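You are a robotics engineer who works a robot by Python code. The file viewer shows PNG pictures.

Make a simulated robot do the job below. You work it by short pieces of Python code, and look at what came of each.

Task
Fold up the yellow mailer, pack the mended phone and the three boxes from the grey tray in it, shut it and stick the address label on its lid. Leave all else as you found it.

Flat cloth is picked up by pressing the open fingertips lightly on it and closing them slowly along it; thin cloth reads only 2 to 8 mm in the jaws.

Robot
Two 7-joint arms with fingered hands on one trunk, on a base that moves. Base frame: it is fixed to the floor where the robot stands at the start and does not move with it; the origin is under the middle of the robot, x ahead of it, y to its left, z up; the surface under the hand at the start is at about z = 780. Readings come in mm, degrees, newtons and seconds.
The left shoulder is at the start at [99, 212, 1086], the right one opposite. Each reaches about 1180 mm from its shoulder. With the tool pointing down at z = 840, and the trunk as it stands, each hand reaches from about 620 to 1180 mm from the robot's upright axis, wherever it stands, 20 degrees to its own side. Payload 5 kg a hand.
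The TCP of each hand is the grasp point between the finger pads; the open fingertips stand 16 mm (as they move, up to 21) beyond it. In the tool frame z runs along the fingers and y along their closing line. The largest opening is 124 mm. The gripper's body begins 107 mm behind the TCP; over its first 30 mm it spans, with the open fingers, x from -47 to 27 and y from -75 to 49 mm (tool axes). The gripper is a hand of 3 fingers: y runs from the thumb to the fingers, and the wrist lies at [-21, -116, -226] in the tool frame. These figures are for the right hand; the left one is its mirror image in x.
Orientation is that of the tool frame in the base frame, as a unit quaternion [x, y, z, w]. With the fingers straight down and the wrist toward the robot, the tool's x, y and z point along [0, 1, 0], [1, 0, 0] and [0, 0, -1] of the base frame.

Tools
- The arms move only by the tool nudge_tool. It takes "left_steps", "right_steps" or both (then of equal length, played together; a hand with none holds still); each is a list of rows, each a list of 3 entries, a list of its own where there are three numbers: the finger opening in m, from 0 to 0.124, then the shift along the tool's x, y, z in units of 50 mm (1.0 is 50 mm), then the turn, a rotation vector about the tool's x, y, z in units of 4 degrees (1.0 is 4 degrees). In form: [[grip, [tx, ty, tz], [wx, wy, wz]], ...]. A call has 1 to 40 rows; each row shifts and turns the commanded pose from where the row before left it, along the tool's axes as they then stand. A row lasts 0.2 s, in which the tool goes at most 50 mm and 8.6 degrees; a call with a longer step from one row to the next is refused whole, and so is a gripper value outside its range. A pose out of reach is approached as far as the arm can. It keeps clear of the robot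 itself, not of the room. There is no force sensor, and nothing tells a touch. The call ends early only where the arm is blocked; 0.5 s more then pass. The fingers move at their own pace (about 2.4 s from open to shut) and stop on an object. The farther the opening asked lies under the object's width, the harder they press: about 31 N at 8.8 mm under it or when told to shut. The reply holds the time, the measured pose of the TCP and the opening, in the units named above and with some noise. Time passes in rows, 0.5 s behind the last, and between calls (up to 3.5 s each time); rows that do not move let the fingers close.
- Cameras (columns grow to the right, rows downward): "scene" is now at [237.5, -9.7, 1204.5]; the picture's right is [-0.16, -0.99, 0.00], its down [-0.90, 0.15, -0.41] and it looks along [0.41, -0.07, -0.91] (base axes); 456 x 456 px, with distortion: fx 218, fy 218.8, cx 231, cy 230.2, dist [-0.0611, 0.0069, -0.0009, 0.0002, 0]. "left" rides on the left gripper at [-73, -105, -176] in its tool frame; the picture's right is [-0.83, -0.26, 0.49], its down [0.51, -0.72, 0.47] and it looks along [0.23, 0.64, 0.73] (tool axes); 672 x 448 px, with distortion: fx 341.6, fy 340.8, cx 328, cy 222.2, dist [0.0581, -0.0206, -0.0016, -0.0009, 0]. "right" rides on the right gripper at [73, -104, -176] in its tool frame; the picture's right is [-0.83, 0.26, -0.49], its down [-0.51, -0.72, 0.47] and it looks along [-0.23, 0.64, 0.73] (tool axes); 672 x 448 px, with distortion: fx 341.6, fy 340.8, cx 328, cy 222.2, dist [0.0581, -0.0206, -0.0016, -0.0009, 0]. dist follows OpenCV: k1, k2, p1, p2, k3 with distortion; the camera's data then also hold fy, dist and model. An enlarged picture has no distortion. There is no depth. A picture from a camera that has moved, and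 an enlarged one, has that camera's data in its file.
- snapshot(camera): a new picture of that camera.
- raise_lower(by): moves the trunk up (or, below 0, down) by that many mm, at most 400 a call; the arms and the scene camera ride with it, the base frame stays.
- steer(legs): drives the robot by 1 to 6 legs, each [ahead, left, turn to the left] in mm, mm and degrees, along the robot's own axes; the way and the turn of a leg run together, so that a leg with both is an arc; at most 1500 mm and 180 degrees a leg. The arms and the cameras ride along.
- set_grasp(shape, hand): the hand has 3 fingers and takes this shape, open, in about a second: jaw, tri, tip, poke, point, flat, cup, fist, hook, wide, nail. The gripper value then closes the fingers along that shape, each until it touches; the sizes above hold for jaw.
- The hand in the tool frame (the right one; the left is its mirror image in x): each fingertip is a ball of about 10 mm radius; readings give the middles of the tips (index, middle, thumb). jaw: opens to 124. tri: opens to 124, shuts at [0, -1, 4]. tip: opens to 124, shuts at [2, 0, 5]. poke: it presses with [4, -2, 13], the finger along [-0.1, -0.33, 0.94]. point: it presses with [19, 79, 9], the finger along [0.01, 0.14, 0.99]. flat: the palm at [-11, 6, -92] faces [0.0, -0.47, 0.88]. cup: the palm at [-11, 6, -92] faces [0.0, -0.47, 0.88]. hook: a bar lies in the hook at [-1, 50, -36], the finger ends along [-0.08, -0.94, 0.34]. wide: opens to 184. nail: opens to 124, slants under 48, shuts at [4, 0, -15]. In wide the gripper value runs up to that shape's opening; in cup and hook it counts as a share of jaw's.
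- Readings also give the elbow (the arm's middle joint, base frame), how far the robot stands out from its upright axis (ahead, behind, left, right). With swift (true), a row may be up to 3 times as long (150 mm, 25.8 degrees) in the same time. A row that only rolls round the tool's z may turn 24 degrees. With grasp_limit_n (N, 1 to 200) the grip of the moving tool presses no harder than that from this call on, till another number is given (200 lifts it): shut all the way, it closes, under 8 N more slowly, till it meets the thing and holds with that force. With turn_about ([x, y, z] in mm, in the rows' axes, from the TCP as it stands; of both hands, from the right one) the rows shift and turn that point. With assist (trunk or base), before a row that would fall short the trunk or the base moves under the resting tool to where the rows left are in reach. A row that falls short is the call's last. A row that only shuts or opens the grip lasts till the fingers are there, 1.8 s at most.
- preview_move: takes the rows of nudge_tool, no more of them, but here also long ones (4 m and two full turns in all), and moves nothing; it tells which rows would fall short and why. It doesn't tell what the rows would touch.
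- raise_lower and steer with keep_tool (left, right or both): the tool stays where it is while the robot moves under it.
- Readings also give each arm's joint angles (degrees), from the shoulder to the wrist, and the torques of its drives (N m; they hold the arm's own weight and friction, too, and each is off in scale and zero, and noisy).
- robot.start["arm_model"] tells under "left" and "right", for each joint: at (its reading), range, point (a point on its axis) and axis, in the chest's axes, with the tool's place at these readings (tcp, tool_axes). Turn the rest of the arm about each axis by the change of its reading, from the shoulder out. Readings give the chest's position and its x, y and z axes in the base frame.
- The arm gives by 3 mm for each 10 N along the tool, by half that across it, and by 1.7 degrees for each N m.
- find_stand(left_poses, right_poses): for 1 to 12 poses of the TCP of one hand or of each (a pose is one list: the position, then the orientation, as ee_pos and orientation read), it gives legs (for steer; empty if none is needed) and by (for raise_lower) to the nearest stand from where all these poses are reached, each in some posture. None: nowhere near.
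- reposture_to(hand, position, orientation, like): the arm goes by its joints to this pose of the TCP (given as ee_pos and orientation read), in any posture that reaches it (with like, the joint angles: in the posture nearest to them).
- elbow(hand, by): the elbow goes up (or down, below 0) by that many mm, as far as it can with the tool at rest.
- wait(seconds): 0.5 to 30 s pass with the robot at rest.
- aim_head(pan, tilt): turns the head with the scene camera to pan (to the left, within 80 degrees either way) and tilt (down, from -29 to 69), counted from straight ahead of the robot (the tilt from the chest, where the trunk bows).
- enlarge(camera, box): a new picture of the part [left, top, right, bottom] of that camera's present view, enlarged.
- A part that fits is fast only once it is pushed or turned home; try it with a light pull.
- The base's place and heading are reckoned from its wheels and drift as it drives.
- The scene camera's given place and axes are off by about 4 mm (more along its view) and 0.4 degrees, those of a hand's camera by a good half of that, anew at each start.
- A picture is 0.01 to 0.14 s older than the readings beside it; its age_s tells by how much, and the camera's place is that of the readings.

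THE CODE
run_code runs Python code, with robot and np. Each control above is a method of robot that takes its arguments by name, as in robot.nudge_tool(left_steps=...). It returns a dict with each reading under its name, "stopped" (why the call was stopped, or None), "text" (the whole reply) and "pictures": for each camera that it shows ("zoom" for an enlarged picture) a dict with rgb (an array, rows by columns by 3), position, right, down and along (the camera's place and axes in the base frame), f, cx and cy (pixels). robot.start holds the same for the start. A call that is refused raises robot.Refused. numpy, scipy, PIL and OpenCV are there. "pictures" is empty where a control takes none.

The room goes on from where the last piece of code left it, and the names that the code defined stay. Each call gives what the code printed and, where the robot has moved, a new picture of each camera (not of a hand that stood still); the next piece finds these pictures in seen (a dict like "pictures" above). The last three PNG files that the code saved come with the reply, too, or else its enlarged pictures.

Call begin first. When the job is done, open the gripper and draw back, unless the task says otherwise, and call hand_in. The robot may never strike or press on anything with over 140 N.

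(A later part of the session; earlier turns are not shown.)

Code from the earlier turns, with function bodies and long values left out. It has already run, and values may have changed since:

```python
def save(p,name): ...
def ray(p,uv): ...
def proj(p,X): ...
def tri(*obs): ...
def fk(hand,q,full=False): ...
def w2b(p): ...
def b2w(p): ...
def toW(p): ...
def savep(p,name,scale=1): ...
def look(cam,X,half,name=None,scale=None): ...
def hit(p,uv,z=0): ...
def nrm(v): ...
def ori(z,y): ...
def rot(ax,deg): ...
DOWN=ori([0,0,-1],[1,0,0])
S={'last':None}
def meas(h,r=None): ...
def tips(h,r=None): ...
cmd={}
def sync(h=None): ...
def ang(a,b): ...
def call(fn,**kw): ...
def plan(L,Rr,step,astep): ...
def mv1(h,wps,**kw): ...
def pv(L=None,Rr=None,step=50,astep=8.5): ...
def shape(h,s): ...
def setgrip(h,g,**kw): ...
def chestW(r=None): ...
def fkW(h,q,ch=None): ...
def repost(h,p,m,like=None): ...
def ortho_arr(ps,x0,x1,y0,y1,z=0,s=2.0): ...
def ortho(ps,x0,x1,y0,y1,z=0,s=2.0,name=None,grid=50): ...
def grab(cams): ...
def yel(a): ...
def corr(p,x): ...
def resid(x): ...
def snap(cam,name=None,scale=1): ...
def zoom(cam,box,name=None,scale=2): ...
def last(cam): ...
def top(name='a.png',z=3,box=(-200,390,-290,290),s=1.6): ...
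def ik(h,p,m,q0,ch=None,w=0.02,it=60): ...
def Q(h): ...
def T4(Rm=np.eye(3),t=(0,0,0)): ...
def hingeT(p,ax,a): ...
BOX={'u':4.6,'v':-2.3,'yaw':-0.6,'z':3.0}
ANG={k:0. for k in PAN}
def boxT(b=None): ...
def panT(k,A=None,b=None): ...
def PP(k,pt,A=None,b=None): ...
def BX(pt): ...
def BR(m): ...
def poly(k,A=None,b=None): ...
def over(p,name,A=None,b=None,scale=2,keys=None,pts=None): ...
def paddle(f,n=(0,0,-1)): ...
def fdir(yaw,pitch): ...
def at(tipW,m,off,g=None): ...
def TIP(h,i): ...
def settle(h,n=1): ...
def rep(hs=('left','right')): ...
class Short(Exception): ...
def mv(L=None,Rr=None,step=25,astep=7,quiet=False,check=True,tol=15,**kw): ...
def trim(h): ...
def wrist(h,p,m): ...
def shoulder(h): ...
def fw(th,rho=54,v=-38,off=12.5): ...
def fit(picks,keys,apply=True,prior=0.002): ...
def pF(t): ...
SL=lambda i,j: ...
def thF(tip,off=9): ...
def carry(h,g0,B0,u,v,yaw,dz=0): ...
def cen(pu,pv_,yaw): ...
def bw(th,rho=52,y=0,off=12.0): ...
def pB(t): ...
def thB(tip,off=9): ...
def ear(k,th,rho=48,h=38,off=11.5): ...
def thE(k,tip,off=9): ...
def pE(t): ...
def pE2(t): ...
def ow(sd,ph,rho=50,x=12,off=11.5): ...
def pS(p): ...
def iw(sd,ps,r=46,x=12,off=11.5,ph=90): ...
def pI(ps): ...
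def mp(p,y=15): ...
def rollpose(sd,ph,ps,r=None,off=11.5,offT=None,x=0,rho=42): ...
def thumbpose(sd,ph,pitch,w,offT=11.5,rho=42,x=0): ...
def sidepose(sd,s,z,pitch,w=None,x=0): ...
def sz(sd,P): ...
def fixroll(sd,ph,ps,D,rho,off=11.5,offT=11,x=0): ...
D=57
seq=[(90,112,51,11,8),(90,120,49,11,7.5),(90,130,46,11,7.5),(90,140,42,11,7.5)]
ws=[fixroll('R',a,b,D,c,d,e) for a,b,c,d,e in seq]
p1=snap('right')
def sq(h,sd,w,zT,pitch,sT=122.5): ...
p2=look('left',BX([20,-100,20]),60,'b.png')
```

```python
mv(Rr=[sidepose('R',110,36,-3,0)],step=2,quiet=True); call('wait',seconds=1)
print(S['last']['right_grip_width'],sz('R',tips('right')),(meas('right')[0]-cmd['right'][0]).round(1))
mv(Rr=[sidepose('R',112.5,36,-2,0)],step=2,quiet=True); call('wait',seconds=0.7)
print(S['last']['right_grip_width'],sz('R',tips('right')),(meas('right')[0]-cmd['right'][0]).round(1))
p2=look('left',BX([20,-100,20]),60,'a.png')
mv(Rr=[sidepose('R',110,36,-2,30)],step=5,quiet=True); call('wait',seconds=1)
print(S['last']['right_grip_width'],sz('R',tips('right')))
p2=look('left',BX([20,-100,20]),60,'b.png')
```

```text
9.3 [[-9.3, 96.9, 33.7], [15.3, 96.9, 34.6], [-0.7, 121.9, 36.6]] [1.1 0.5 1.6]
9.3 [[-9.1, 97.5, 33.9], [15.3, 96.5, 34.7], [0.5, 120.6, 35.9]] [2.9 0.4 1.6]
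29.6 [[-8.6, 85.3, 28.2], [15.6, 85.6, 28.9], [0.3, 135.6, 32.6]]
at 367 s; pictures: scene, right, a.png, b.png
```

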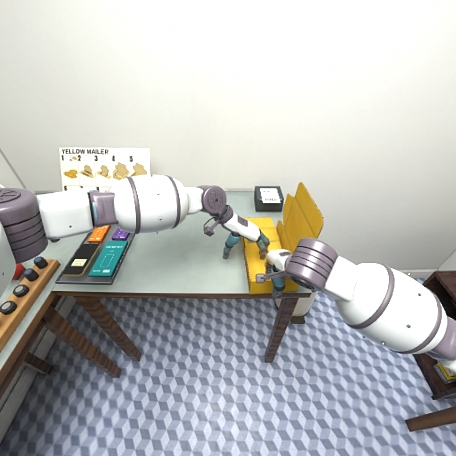

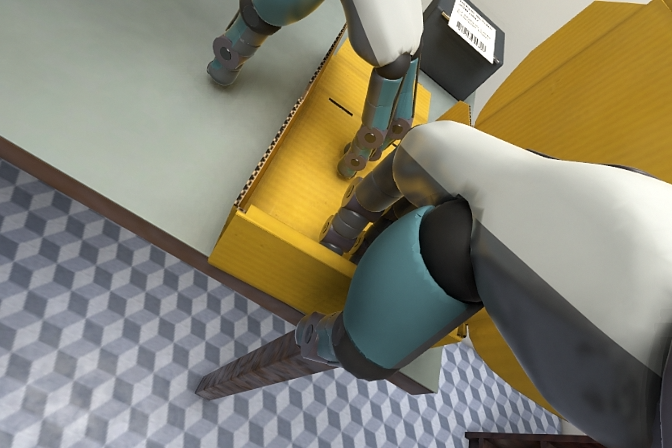

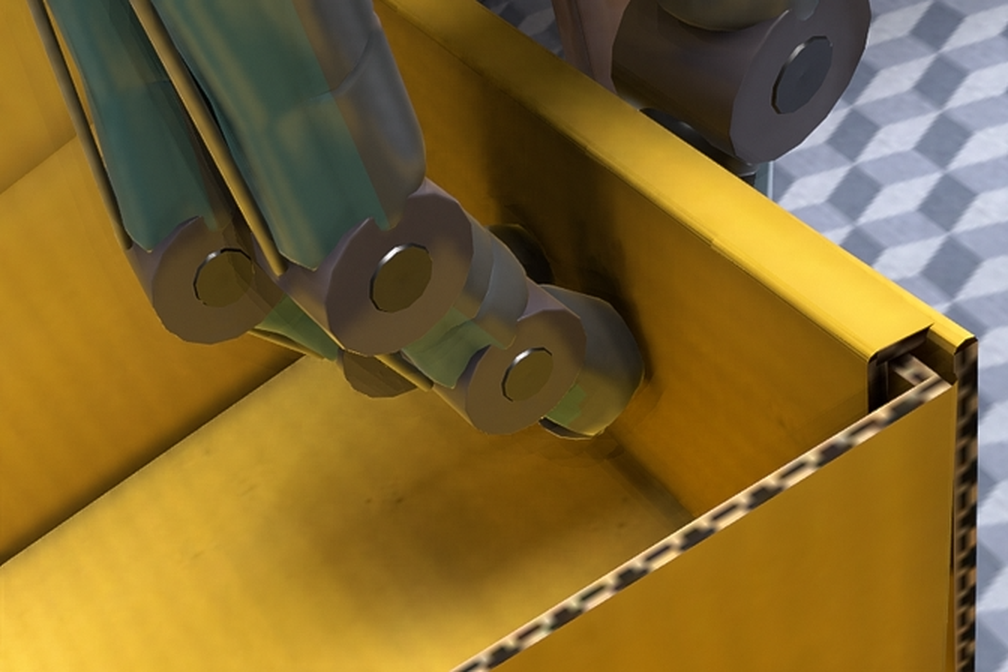

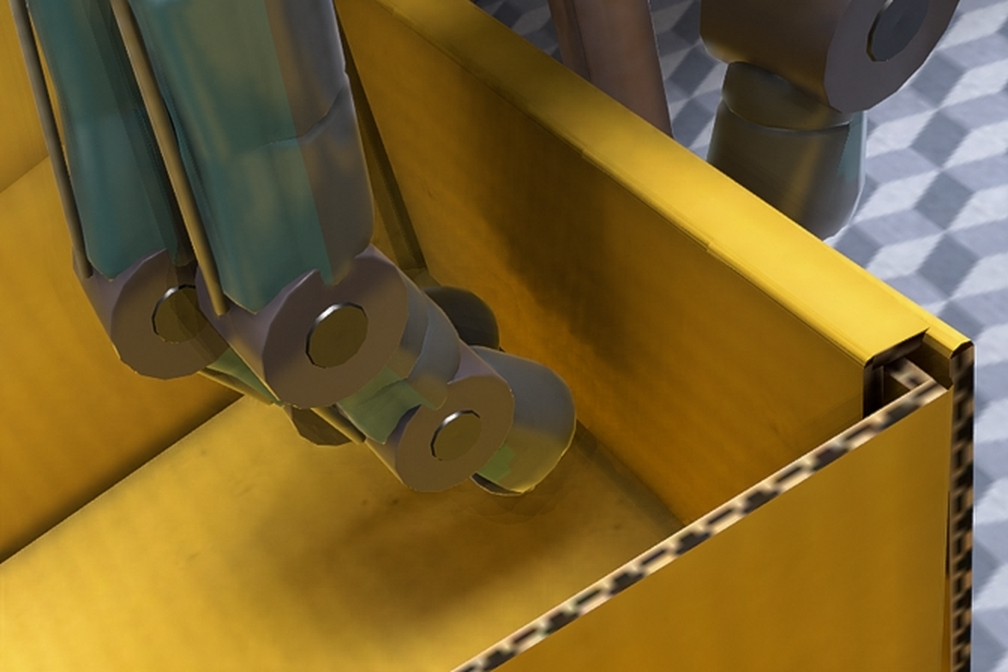

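```python
ANG.update(oR=90,sR=90,iR=90,eFR=90,eBR=90)
mv(Rr=[sidepose('R',110,36,-2,44)],quiet=True)
mv(Rr=[sidepose('R',112,125,2,44)],step=12)
call('wait',seconds=1)
p2=look('left',BX([30,-108,10]),45,'a.png')
p1=snap('left'); over(p1,'b.png',scale=1.5)
p3=look('scene',[-60,-120,50],170); over(p3,'c.png')
```

```text
right pos [-119.6 -125.7  127.3] err [-0.2  0.1 -2.2] ang 0.1 w 43.6 q [ 66  45 -46 134  30 -95  58] elb [-414 -524  184]
    tips [[-89.0, -115.8, 123.4], [-86.6, -140.0, 123.9], [-152.5, -127.5, 123.1]]
at 371 s; pictures: scene, right, a.png, b.png, c.png
```

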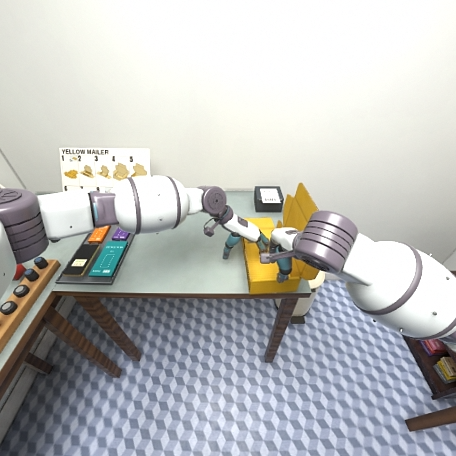

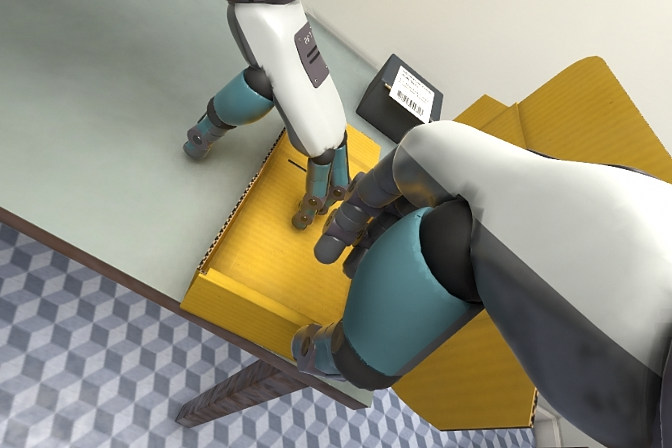

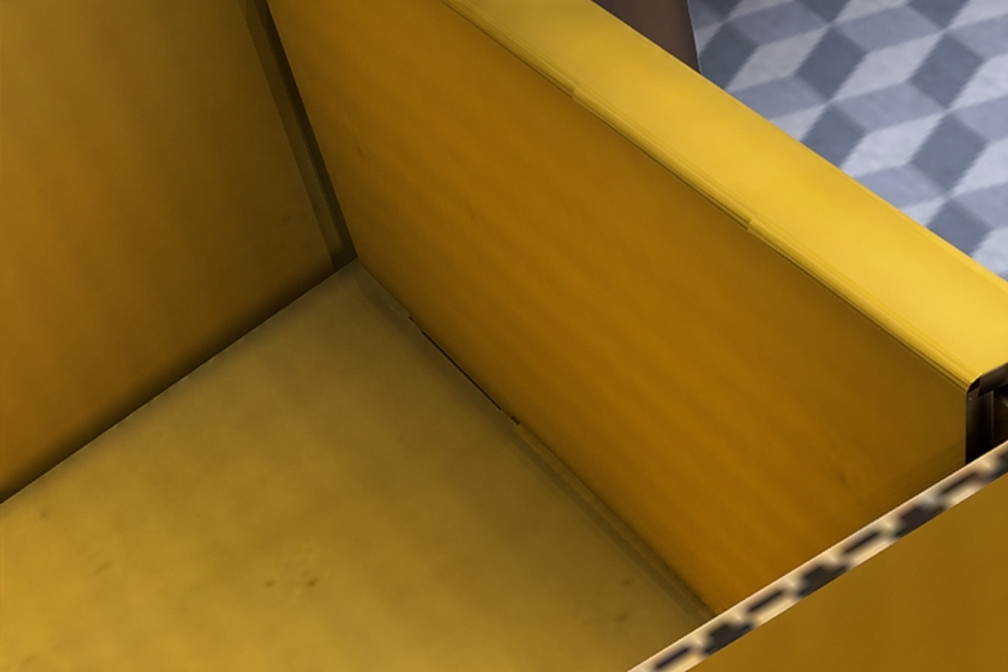

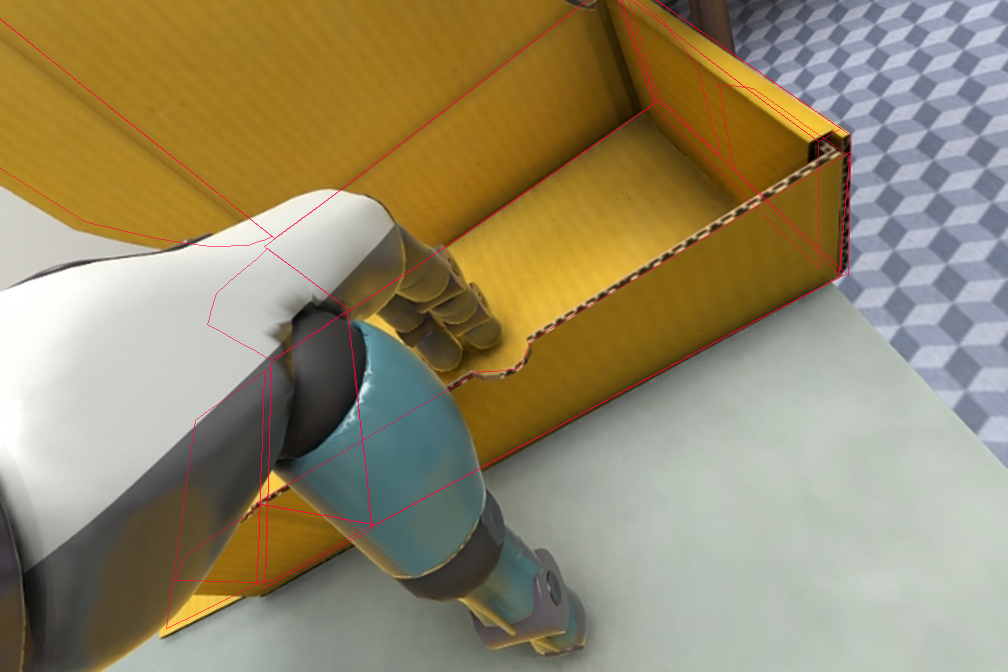

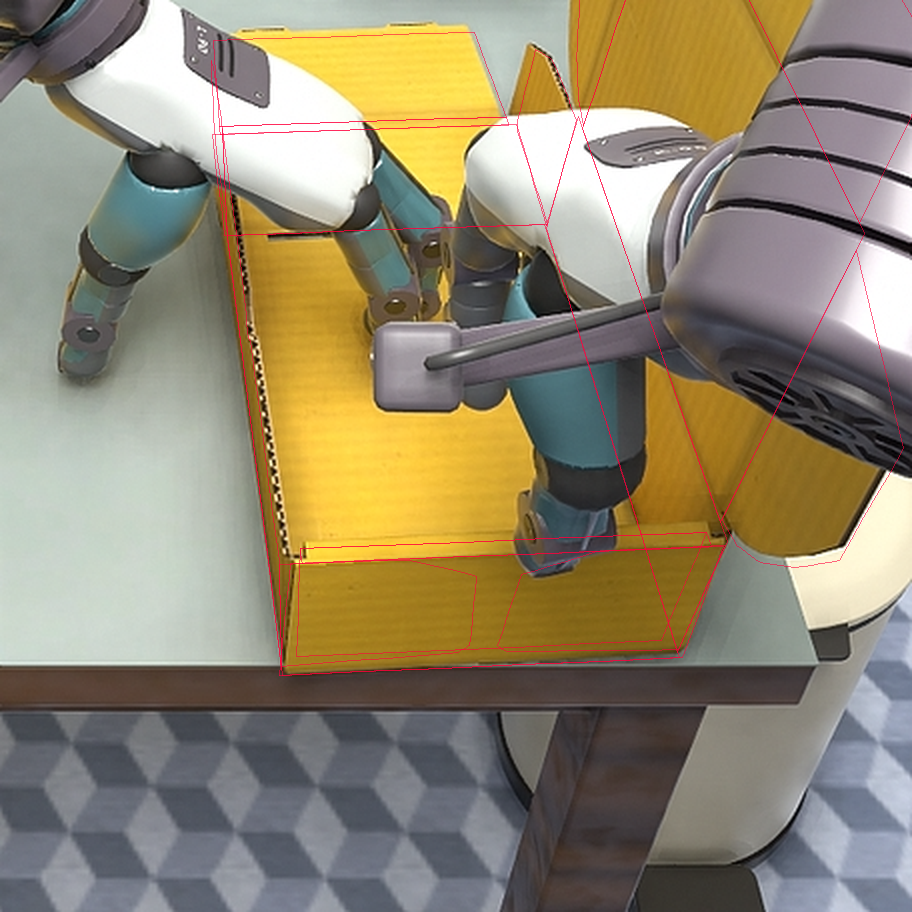

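```python
p0,m0=cmd['left']
mv(L=[(p0+[0,0,110],m0),([-20,300,220],rot('z',-50)@DOWN,100)],step=20); trim('left')
BOX.update(u=-5.5,v=-121.5,yaw=-87.2)
mv(Rr=[sidepose('R',112,38,0,44)],step=12,quiet=True)
mv(Rr=[(None,None,0)],grasp_limit_n=18,quiet=True); call('wait',seconds=0.7); rep(['right'])
g0=cmd['right']; B0=dict(BOX)
path=[(10,-100,-75),(15,-40,-40),(15,10,0)]
mv(Rr=[carry('right',g0,B0,*x,3) for x in path],step=10,astep=3.5)
mv(Rr=[carry('right',g0,B0,*path[-1],0)],quiet=True)
BOX.update(u=15,v=10,yaw=0)
mv(Rr=[(None,None,44)],quiet=True); call('wait',seconds=0.5)
p0,m0=cmd['right']; mv(Rr=[(p0+[0,0,90],m0)],step=15)
p3=look('scene',[0,50,80],250); over(p3,'a.png')
```

```text
left pos [-23.4 299.7 220.1] err [-3.4 -0.3  0.1] ang 0.1 w 99.9 q [ 128   69 -103  109  101  -49  -14] elb [-445  654  477]
    tips [[7.9, 249.1, 214.7], [27.1, 264.0, 214.9], [-62.4, 346.6, 216.9]]
left pos [-18.6 300.9 219.8] err [ 1.4  0.9 -0.2] ang 0.1 w 99.9 q [ 128   69 -102  108  101  -49  -14] elb [-440  653  477]
    tips [[12.6, 250.2, 214.4], [31.8, 265.2, 214.6], [-57.7, 347.8, 216.6]]
right pos [-117.7 -127.    39.3] err [-0.4 -0.  -3.2] ang 0.2 w 7.2 q [ 60  46 -50 129  24 -87  57] elb [-445 -525  161]
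    tips [[-107.7, -119.1, 34.6], [-105.2, -142.9, 35.0], [-129.8, -127.2, 36.4]]
right pos [  15.1 -100.4   43.9] err [ 0.1  1.6 -1.6] ang 0.3 w 5.7 q [ 81  38 -56  89  90 -74 -52] elb [-320 -474  233]
    tips [[6.6, -88.4, 38.7], [31.3, -90.3, 40.0], [14.7, -112.5, 41.1]]
right pos [  15.2 -101.   129.4] err [ 0.2  1.  -3.1] ang 0.4 w 45.0 q [ 86  39 -54  92  92 -79 -47] elb [-306 -482  263]
    tips [[6.2, -69.9, 123.2], [31.3, -69.2, 124.3], [16.0, -134.1, 126.8]]
at 393 s; pictures: scene, right, left, a.png
```

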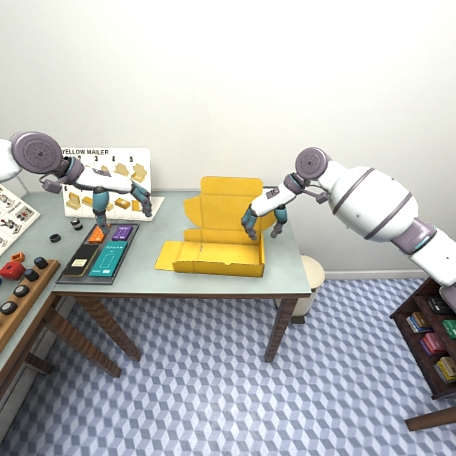

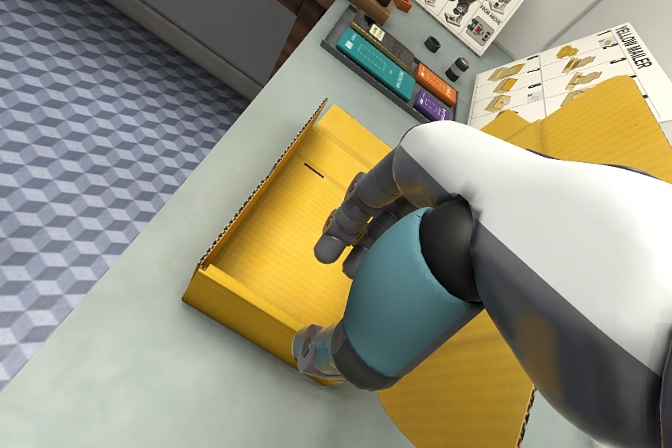

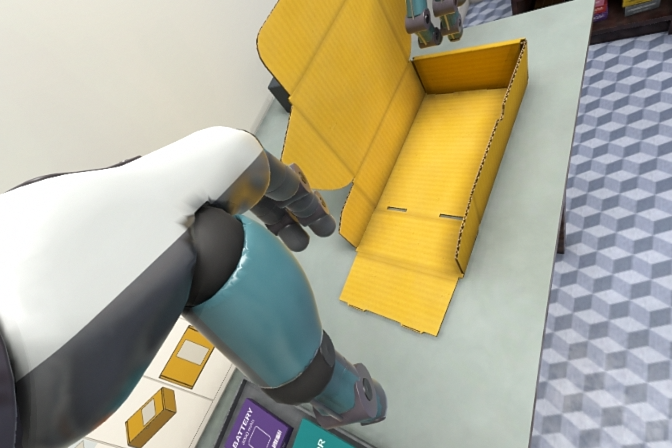

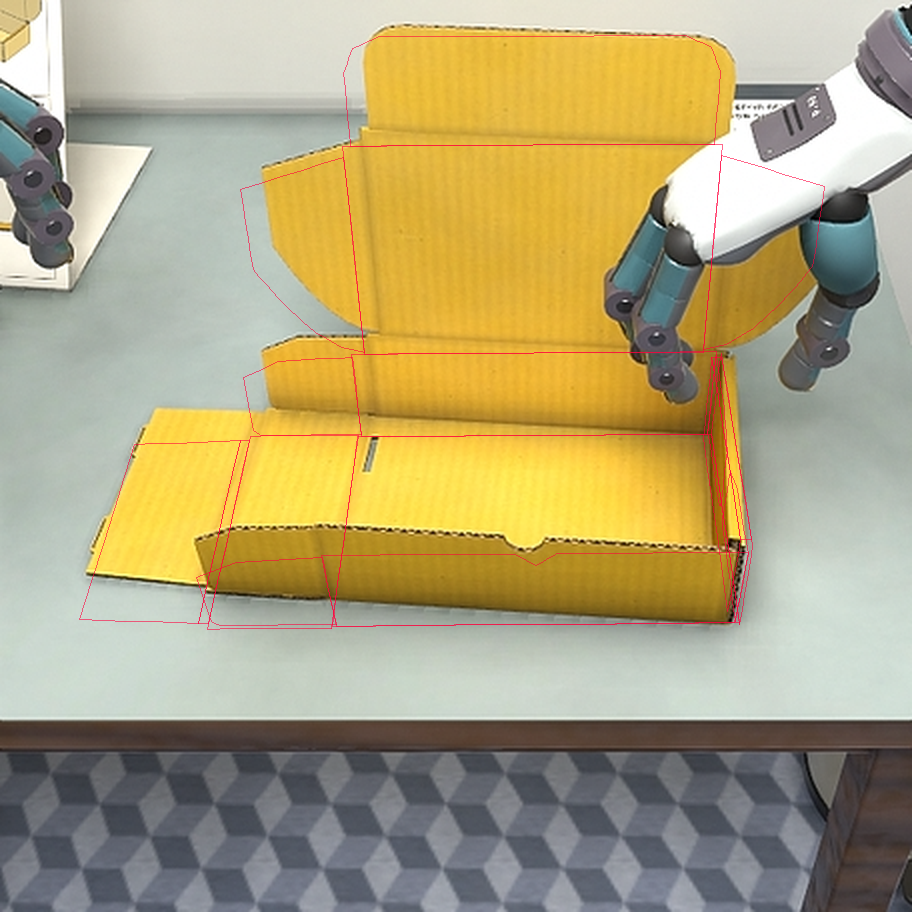

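```python
mv(Rr=[([-50,-100,150],rot('z',40)@DOWN,44)],step=20)
r=call('steer',legs=[[0,-100,0]]); call('wait',seconds=1.5); sync(); rep(); print(chestW()[0])
call('aim_head',pan=8,tilt=42)
p3=look('scene',[0,50,80],250); over(p3,'a.png',b={'u':22,'v':9,'yaw':-4.5,'z':4.5})
```

```text
right pos [-49.4 -98.6 148.5] err [ 0.6  1.4 -1.5] ang 0.2 w 45.0 q [ 81  48 -54 119  59 -72  20] elb [-368 -539  259]
    tips [[-31.4, -71.7, 142.5], [-14.7, -90.4, 143.5], [-74.3, -120.4, 145.8]]
left pos [-19.4 204.6 220.3] err [0. 0. 0.] ang 0.0 w 99.9 q [ 128   69 -102  108  101  -49  -14] elb [-442  559  477]
    tips [[11.9, 154.0, 214.9], [31.1, 169.0, 215.1], [-58.5, 251.4, 217.1]]
right pos [ -49.3 -194.8  148.8] err [0. 0. 0.] ang 0.0 w 45.0 q [ 81  48 -54 119  60 -72  20] elb [-369 -638  262]
    tips [[-31.4, -167.8, 142.7], [-14.7, -186.5, 143.7], [-74.1, -216.8, 146.1]]
[-665.25  -87.09  459.4 ]
at 399 s; pictures: scene, right, left, a.png
```

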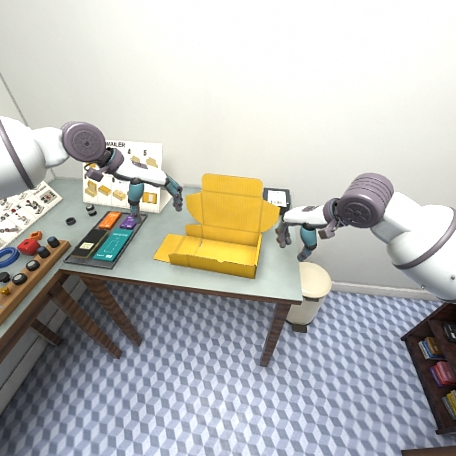

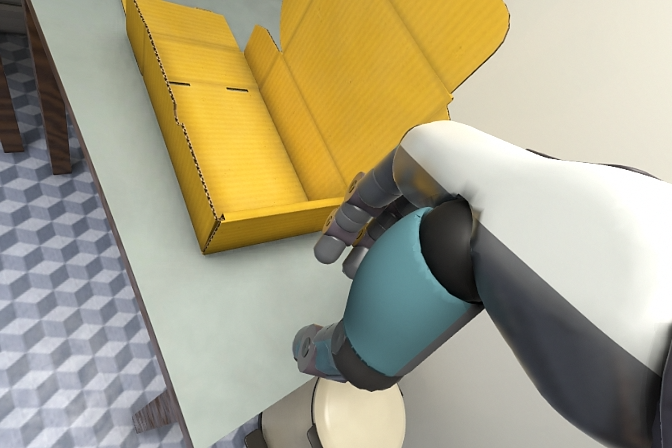

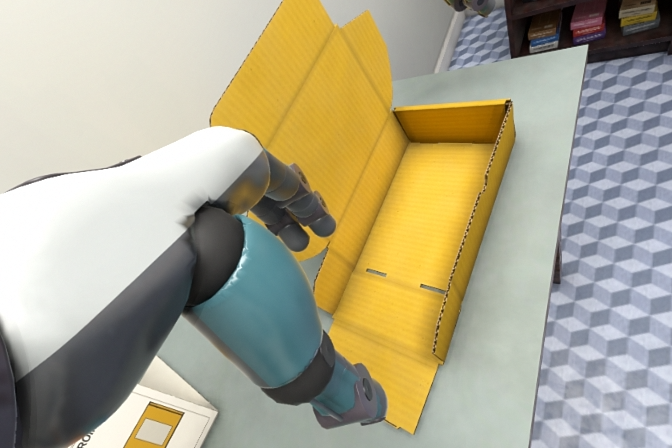

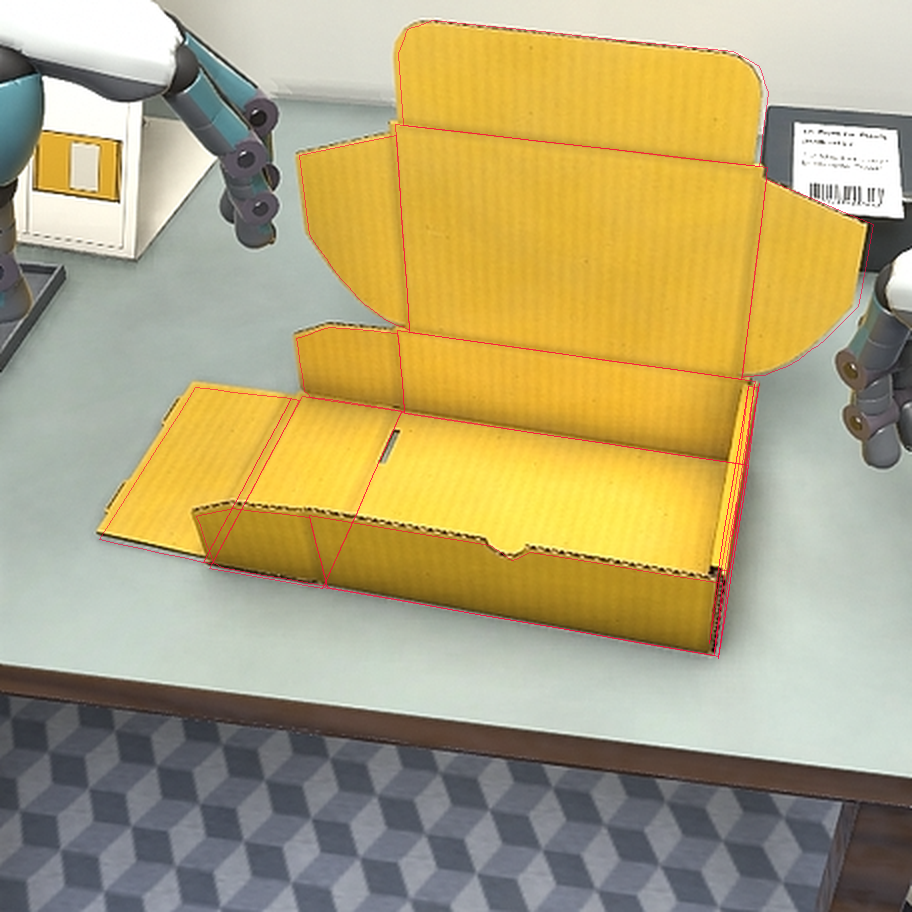

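```python
BOX.update(u=24.5,v=10.5,yaw=-4.5); ANG.update(F=87,B=87)
mv(L=[([-100,370,200],rot('z',-40)@DOWN,100)],step=25)
c=PP('F',(-74.3-32,0,-1)); mg=BR(DOWN)
mv(Rr=[([c[0],c[1],130],mg,44)]); trim('right')
mv(Rr=[([c[0],c[1],39],mg,44)],step=12,quiet=True)
mv(Rr=[(None,None,0)],quiet=True); call('wait',seconds=0.7); rep(['right'])
g0=cmd['right']; B0=dict(BOX)
path=[(20,25,45),(0,40,92)]
mv(Rr=[carry('right',g0,B0,*x,3) for x in path],step=10,astep=3.5)
mv(Rr=[carry('right',g0,B0,*path[-1],0)],quiet=True)
BOX.update(u=0,v=40,yaw=90)
mv(Rr=[(None,None,60)],grasp_limit_n=200,quiet=True); mv(Rr=[(None,None,110)]); call('wait',seconds=0.5)
p3=look('scene',[-30,50,60],230); over(p3,'a.png')
p1=snap('right'); over(p1,'b.png',scale=1.5)
```

```text
left pos [-100.1  369.9  201.3] err [-0.1 -0.1  1.3] ang 0.2 w 99.9 q [123  88 -98 111 102 -52 -22] elb [-595  605  448]
    tips [[-60.5, 325.4, 196.1], [-44.2, 343.5, 196.3], [-146.7, 409.2, 197.9]]
right pos [-51.2  16.7 129.4] err [ 1.   0.1 -0.6] ang 0.2 w 45.0 q [  83   16  -64  112   23 -107   72] elb [-254 -396  192]
    tips [[-19.5, 23.2, 123.4], [-20.7, -1.9, 124.6], [-84.2, 18.6, 126.6]]
right pos [-51.6  17.3 128.6] err [ 0.7  0.7 -1.4] ang 0.3 w 45.0 q [  83   16  -64  112   23 -107   72] elb [-255 -400  191]
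    tips [[-19.9, 23.9, 122.5], [-21.1, -1.2, 123.6], [-84.6, 19.1, 125.9]]
right pos [-52.7  17.   39.7] err [-0.5  0.4  0.7] ang 0.4 w 1.5 q [ 77  17 -69 108  18 -99  74] elb [-284 -409  159]
    tips [[-45.1, 24.4, 34.3], [-45.2, 2.0, 35.2], [-62.1, 18.1, 37.0]]
right pos [  3.8 -36.1  41.6] err [ 1.1  0.8 -0.4] ang 0.4 w 0.8 q [ 90  28 -71  87  89 -65 -42] elb [-257 -492  254]
    tips [[-5.0, -28.3, 36.8], [18.6, -28.3, 37.8], [3.2, -46.2, 38.6]]
right pos [  2.5 -36.4  38. ] err [-0.2  0.5 -1. ] ang 0.4 w 112.3 q [ 90  27 -71  87  89 -65 -43] elb [-258 -493  253]
    tips [[-9.1, 27.8, 33.3], [16.2, 28.2, 32.5], [4.8, -102.6, 34.3]]
at 422 s; pictures: scene, right, left, a.png, b.png
```

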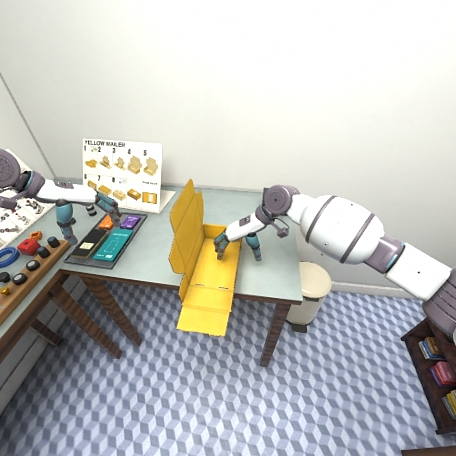

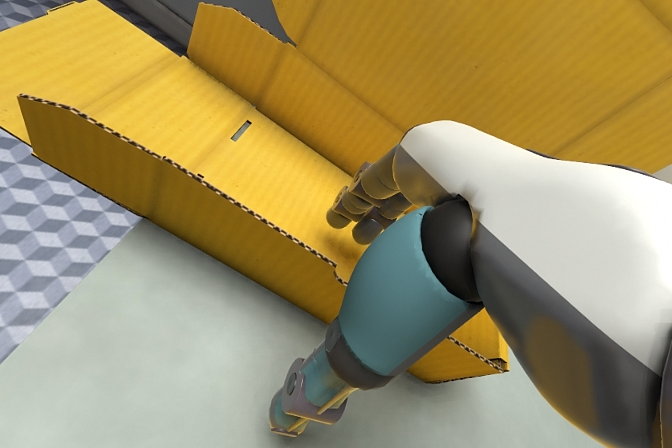

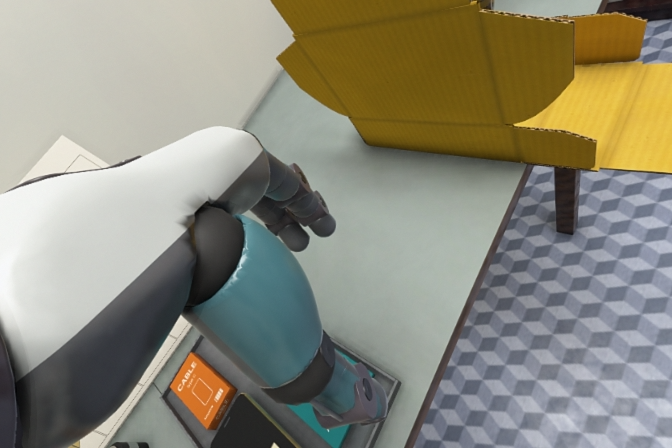

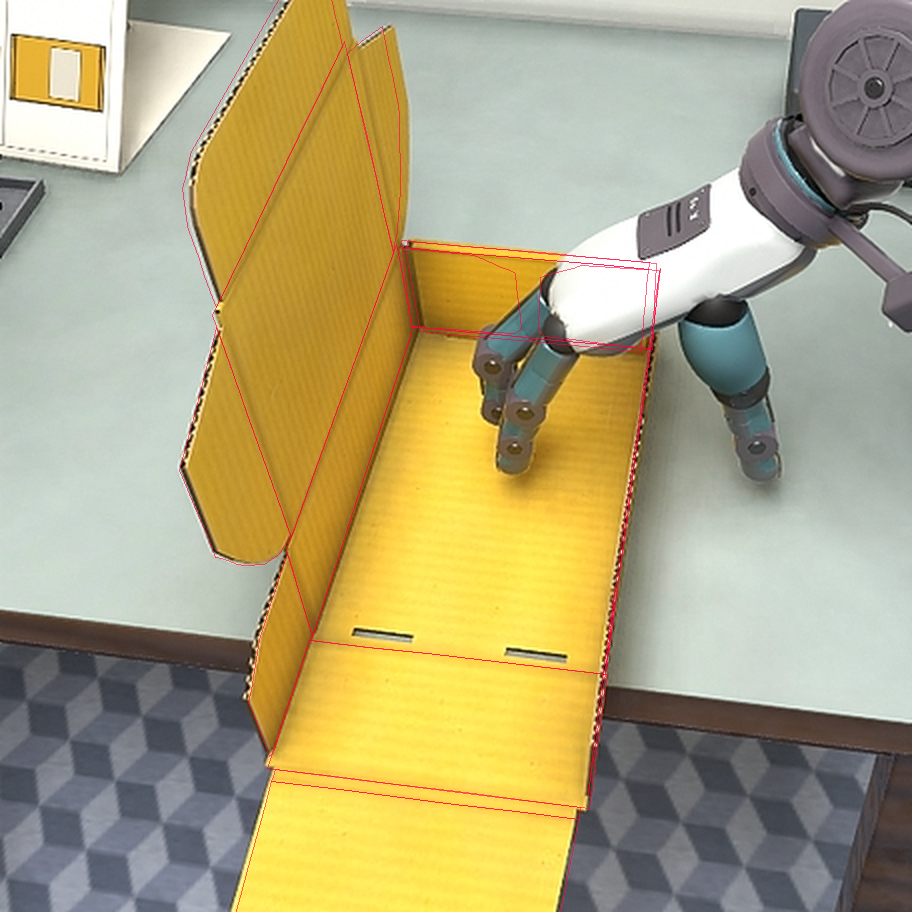

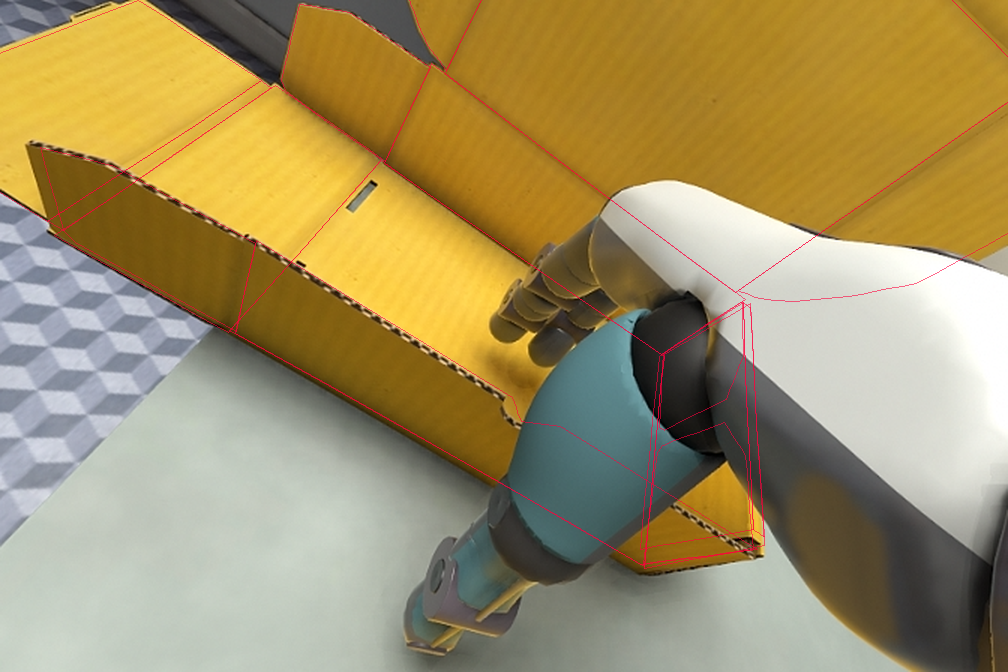

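```python
fit([(p3,2,'bottom',SL(1,1),(382,635)),(p3,2,'bottom',SL(-1,1),(536,655)),(p3,2,'lid',(287,104.5),(220,309)),(p3,2,'B',(143.3,-112.5),(405,242)),(p1,1.5,'bottom',SL(1,1),(362,196)),(p1,1.5,'F',(-143,112.5,-1),(248,237)),(p1,1.5,'eBL',(125,182),(302,5))],['u','v','yaw','B','F','lid'])
mh=BR(DOWN)@rot('x',2); oF=np.array([-3,66,5]); tp=BX([-12,-38,0])
mv(Rr=[at([tp[0],tp[1],26],mh,oF)],step=15,quiet=True)
mv(Rr=[at([tp[0],tp[1],7],mh,oF)],step=6)
shape('left','flat'); call('wait',seconds=1); oL=TIP('left',1); print(oL)
def pE(t): return paddle(fdir(-max(10,80-t),16))
mv(L=[at([-150,260,130],pE(0),oL),at(ear('eBL',0,off=45),pE(0),oL)],step=20); trim('left')
mv(L=[at(ear('eBL',t),pE(t),oL) for t in range(0,131,10)],step=10,astep=6)
print([thE('eBL',t) for t in tips('left')[:2]])
p3=look('scene',[-80,50,50],170); over(p3,'a.png',{'eBL':128})
m2=paddle(fdir(-25,6))
mv(L=[at(ear('eBL',110,off=14),paddle(fdir(-15,12)),oL),at(ear('eBL',90,off=14),m2,oL),at(ear('eBL',70,off=16),m2,oL),at(ear('eBL',70,off=16)+[-35,0,0],m2,oL)],step=10); call('wait',seconds=1)
p3=look('scene',[-80,50,50],170); over(p3,'b.png',{'eBL':85})
```

```text
{'u': -0.1, 'v': 38.2, 'yaw': 88.9, 'B': 87.7, 'F': 86.8, 'lid': -1.9} res [ 0.1  1.2  0.   1.4 -0.1  1.5  0.1  1.   1.7  0.7  0.7  0.7  0.7  0.3]
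right pos [ 34.3 -38.8  19.9] err [0.8 1.4 5.6] ang 1.0 w 111.1 q [ 90  25 -71  81  88 -64 -44] elb [-248 -477  252]
    tips [[25.8, 25.8, 13.7], [50.2, 24.9, 14.5], [33.6, -105.1, 17.7]]
left flat 119.1 [[-14.8, 113.8, -24.9], [15.5, 124.1, -16.8], [-60.4, 65.0, -56.9]]
[ 14.8 131.  -23.5]
left pos [-192.8  271.9  -25. ] err [ 0.1 -1.3  0.5] ang 0.2 w 0.0 q [ 106   80 -116  102  155  -43 -109] elb [-534  586  413]
    tips [[-190.6, 167.9, 44.3], [-158.0, 160.6, 40.8], [-235.4, 218.0, 52.9]]
left pos [-191.4  272.6  -27.1] err [ 1.5 -0.6 -1.6] ang 0.1 w 0.0 q [ 106   80 -116  102  156  -43 -109] elb [-533  589  414]
    tips [[-189.4, 168.7, 42.4], [-156.9, 161.4, 39.0], [-234.2, 219.0, 50.9]]
left pos [-206.4   77.3  -21.7] err [-0.1  0.2  0.2] ang 0.2 w 0.0 q [  80   65 -102  138  163   66  -86] elb [-464  541  302]
    tips [[-108.1, 43.3, 47.7], [-91.5, 70.6, 41.6], [-170.7, 18.6, 56.3]]
[(np.float64(100.5), np.float64(73.1)), (np.float64(124.9), np.float64(49.5))]
left pos [-277.   107.4  -41.6] err [ 0.2  0.5 -0.5] ang 0.3 w 0.0 q [  70   76 -105  136  128   48  -72] elb [-553  579  336]
    tips [[-202.9, 55.6, 44.7], [-177.7, 78.6, 43.7], [-270.3, 48.1, 43.4]]
at 442 s; pictures: scene, right, left, a.png, b.png
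```

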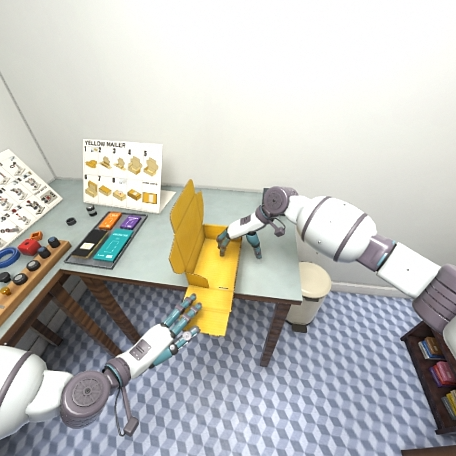

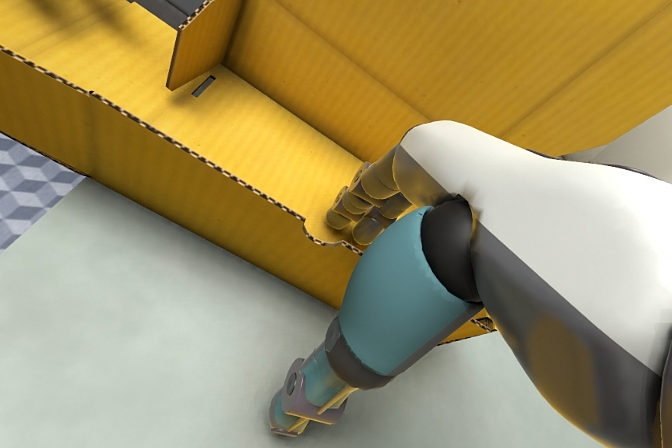

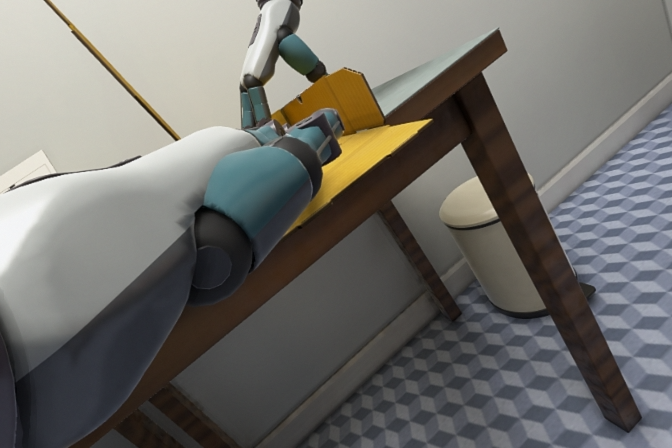

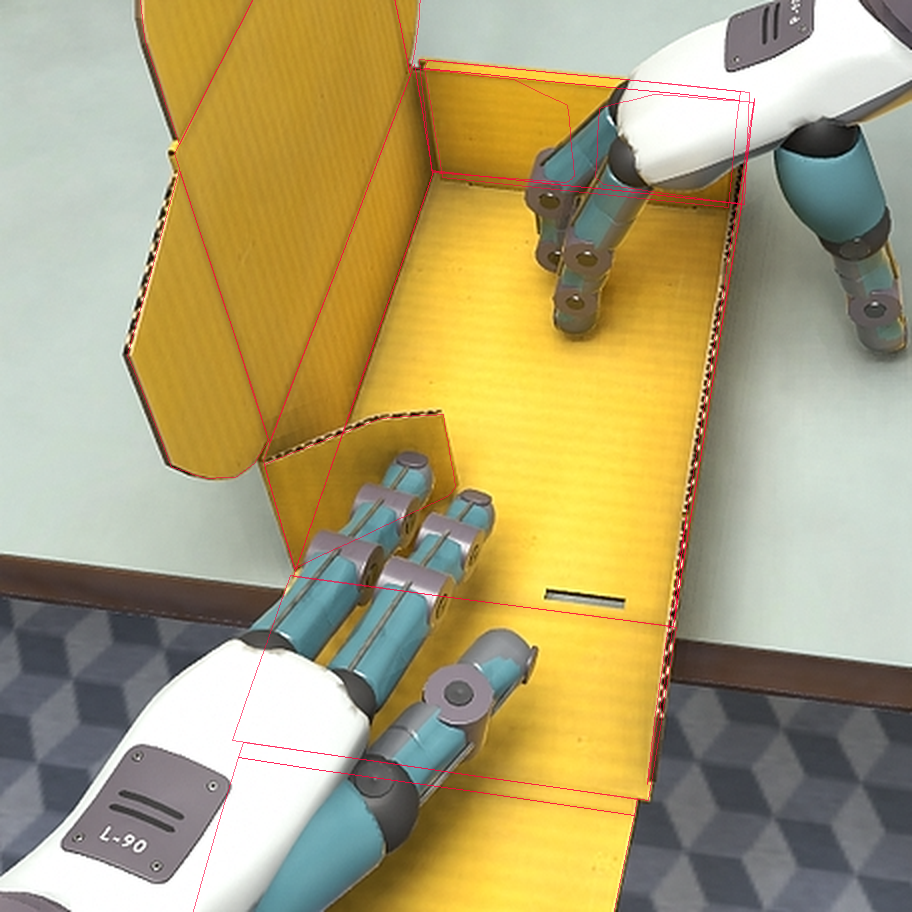

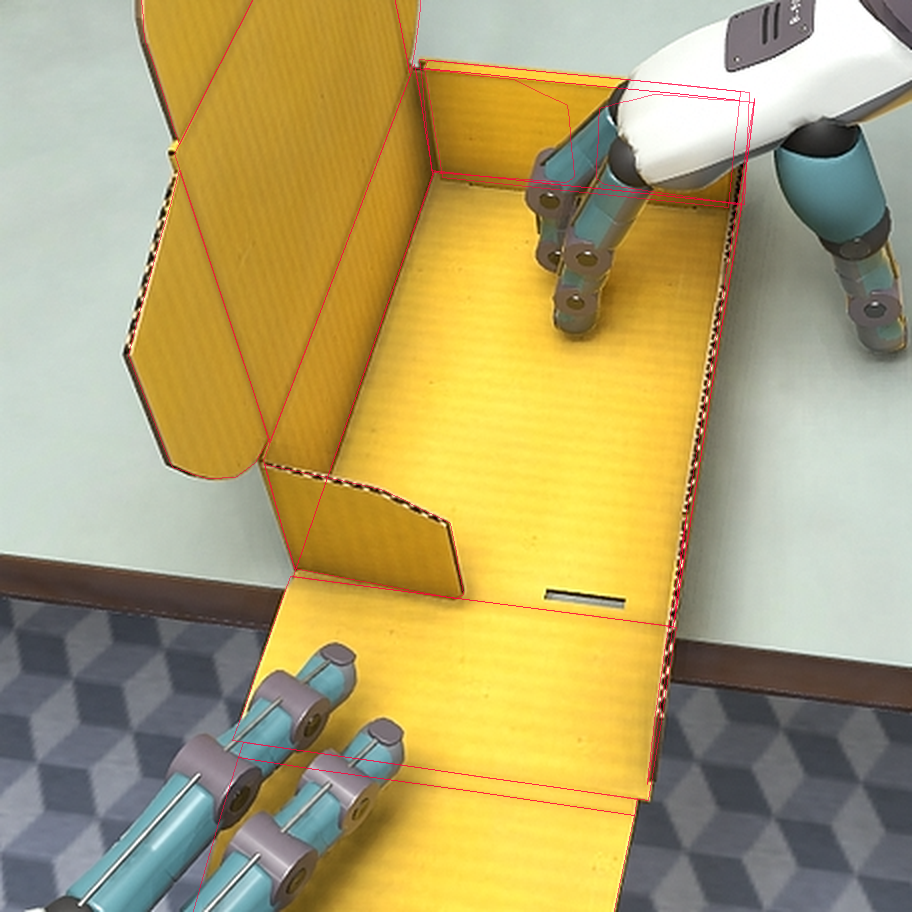

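```python
ANG.update(eBL=85)
m3=paddle(fdir(18,10))
def pE2(t): return paddle(fdir(np.interp(t,[0,50,90,130],[18,15,0,-24]),10))
w1=[at([-216,55,48],paddle(fdir(-15,6)),oL),at([-216,-66,48],m3,oL),at(ear('eFL',0,52,off=24),m3,oL)]
w2=[at(ear('eFL',t,50),pE2(t),oL) for t in range(0,131,10)]
pv(L=w1+w2)
mv(L=w1,step=20)
mv(L=w2,step=10,astep=6)
print([thE('eFL',t) for t in tips('left')[:2]])
p3=look('scene',[-80,50,50],170); over(p3,'a.png',{'eFL':128})
t0=ear('eFL',130,50); m4=paddle(fdir(-15,8))
mv(L=[at(t0+[-30,0,0],m4,oL),at(t0+[-85,8,0],m4,oL)],step=10); call('wait',seconds=1)
p3=look('scene',[-80,50,50],170); over(p3,'b.png',{'eFL':85})
```

```text
every row is in reach
left fingertips at the last pose, as now bent (base frame): [[264.0, -172.0, 826.0], [296.0, -161.0, 825.0], [200.0, -153.0, 830.0]]
left pos [-265.5 -105.9  -35. ] err [-1.   0.6  1.7] ang 0.2 w 0.0 q [  32   20  -67  128  128  100 -109] elb [-599  253  -10]
    tips [[-170.1, -92.1, 44.6], [-167.4, -58.2, 42.9], [-214.4, -143.4, 47.3]]
left pos [-194.6   40.7  -33.5] err [-0.1  1.2 -0.6] ang 0.2 w 0.0 q [  42   61  -60  133  162   44 -109] elb [-570  533  207]
    tips [[-114.6, -12.7, 46.4], [-89.3, 10.6, 44.6], [-181.9, -21.4, 48.8]]
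[(np.float64(109.8), np.float64(23.5)), (np.float64(126.6), np.float64(52.8))]
left pos [-280.3   31.3  -35. ] err [-0.1  1.3  1.6] ang 0.2 w 0.0 q [  28   59  -60  140  143   58 -101] elb [-628  517  174]
    tips [[-195.6, -8.0, 48.1], [-174.9, 18.7, 47.4], [-260.8, -26.9, 48.8]]
at 455 s; pictures: scene, left, a.png, b.png
```

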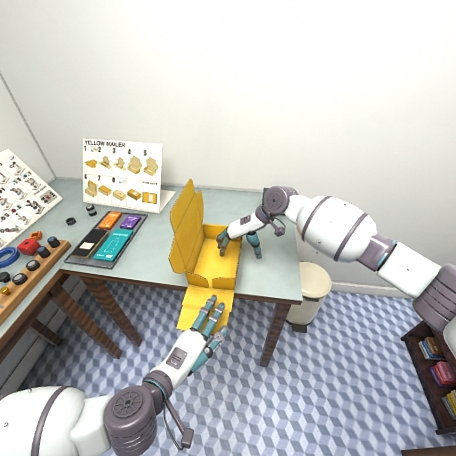

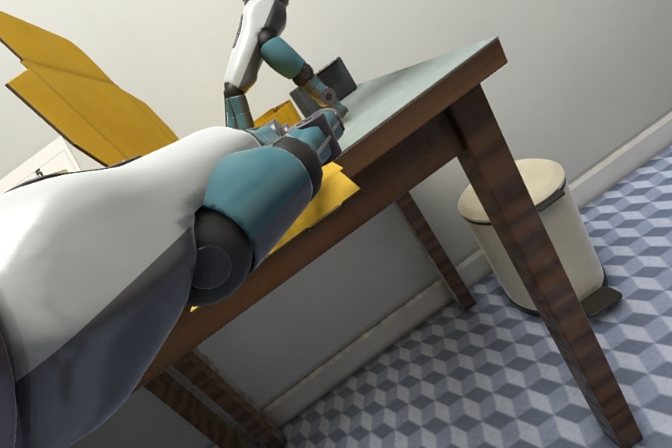

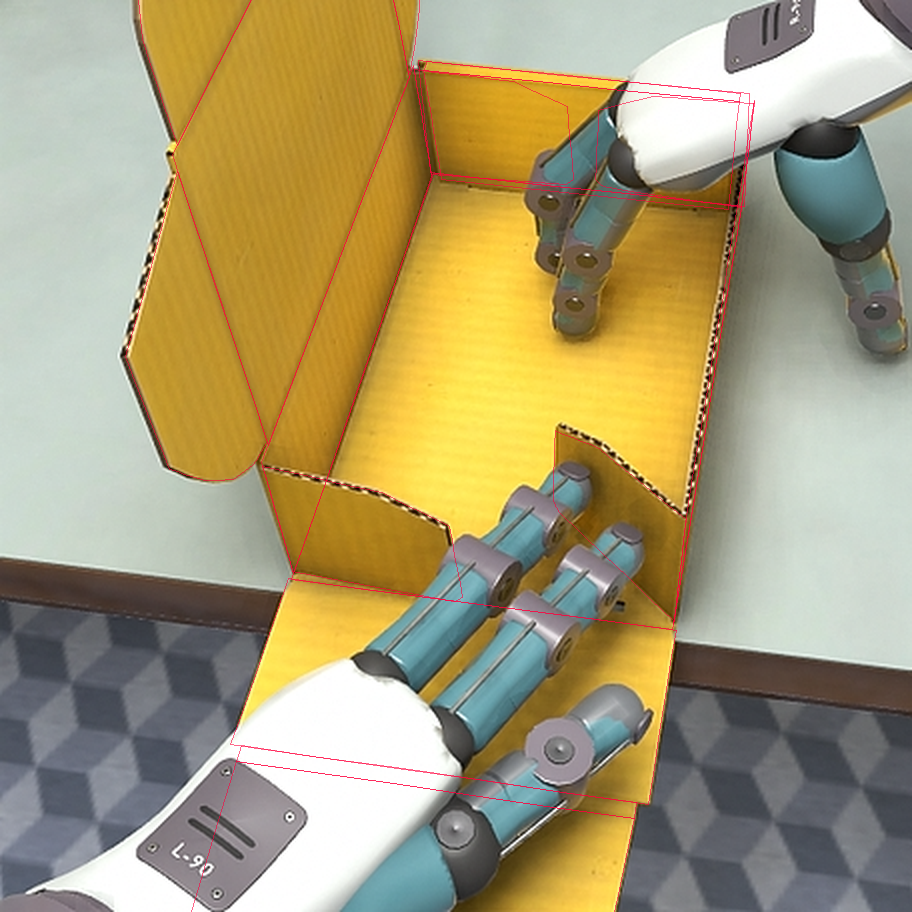

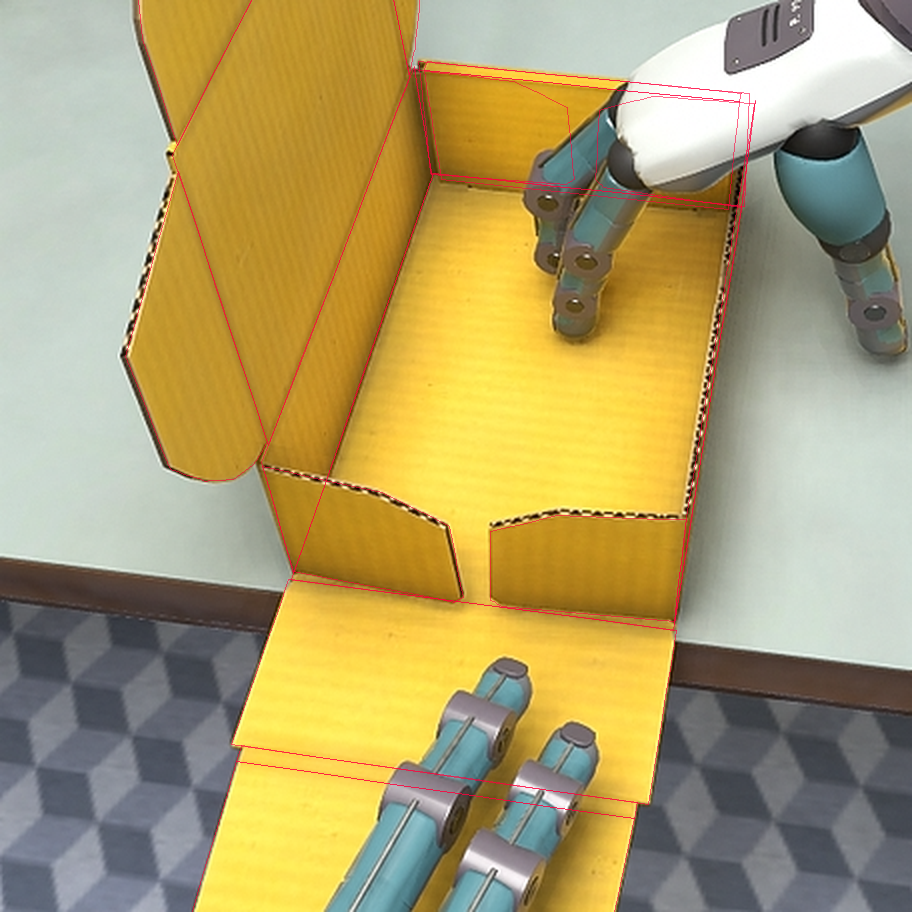

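```python
ANG.update(eFL=85)
mv(L=[at([-205,230,60],paddle(fdir(-25,3)),oL)],step=25)
q=Q('left'); q2=q.copy(); q2[5]=np.sign(q[5])*6
p,m,pts,axs=fkW('left',q2); print(q,p,p+m@oL,pts[[3,5]])
```

```text
left pos [-300.3  258.5  -31.7] err [-0.5  0.6 -1.3] ang 0.5 w 0.0 q [ 16  94 -55 129  97  42 -37] elb [-623  603  451]
    tips [[-230.4, 208.6, 59.1], [-205.2, 231.2, 59.4], [-297.7, 201.3, 55.0]]
[ 16.1  94.  -55.4 129.3  97.   41.7 -37.3] [-433.34  229.81 -106.85] [-324.71  158.49  -74.51] [[-624.72  603.68  448.84]
 [-487.92  372.75   96.36]]
at 457 s; pictures: scene, left
```

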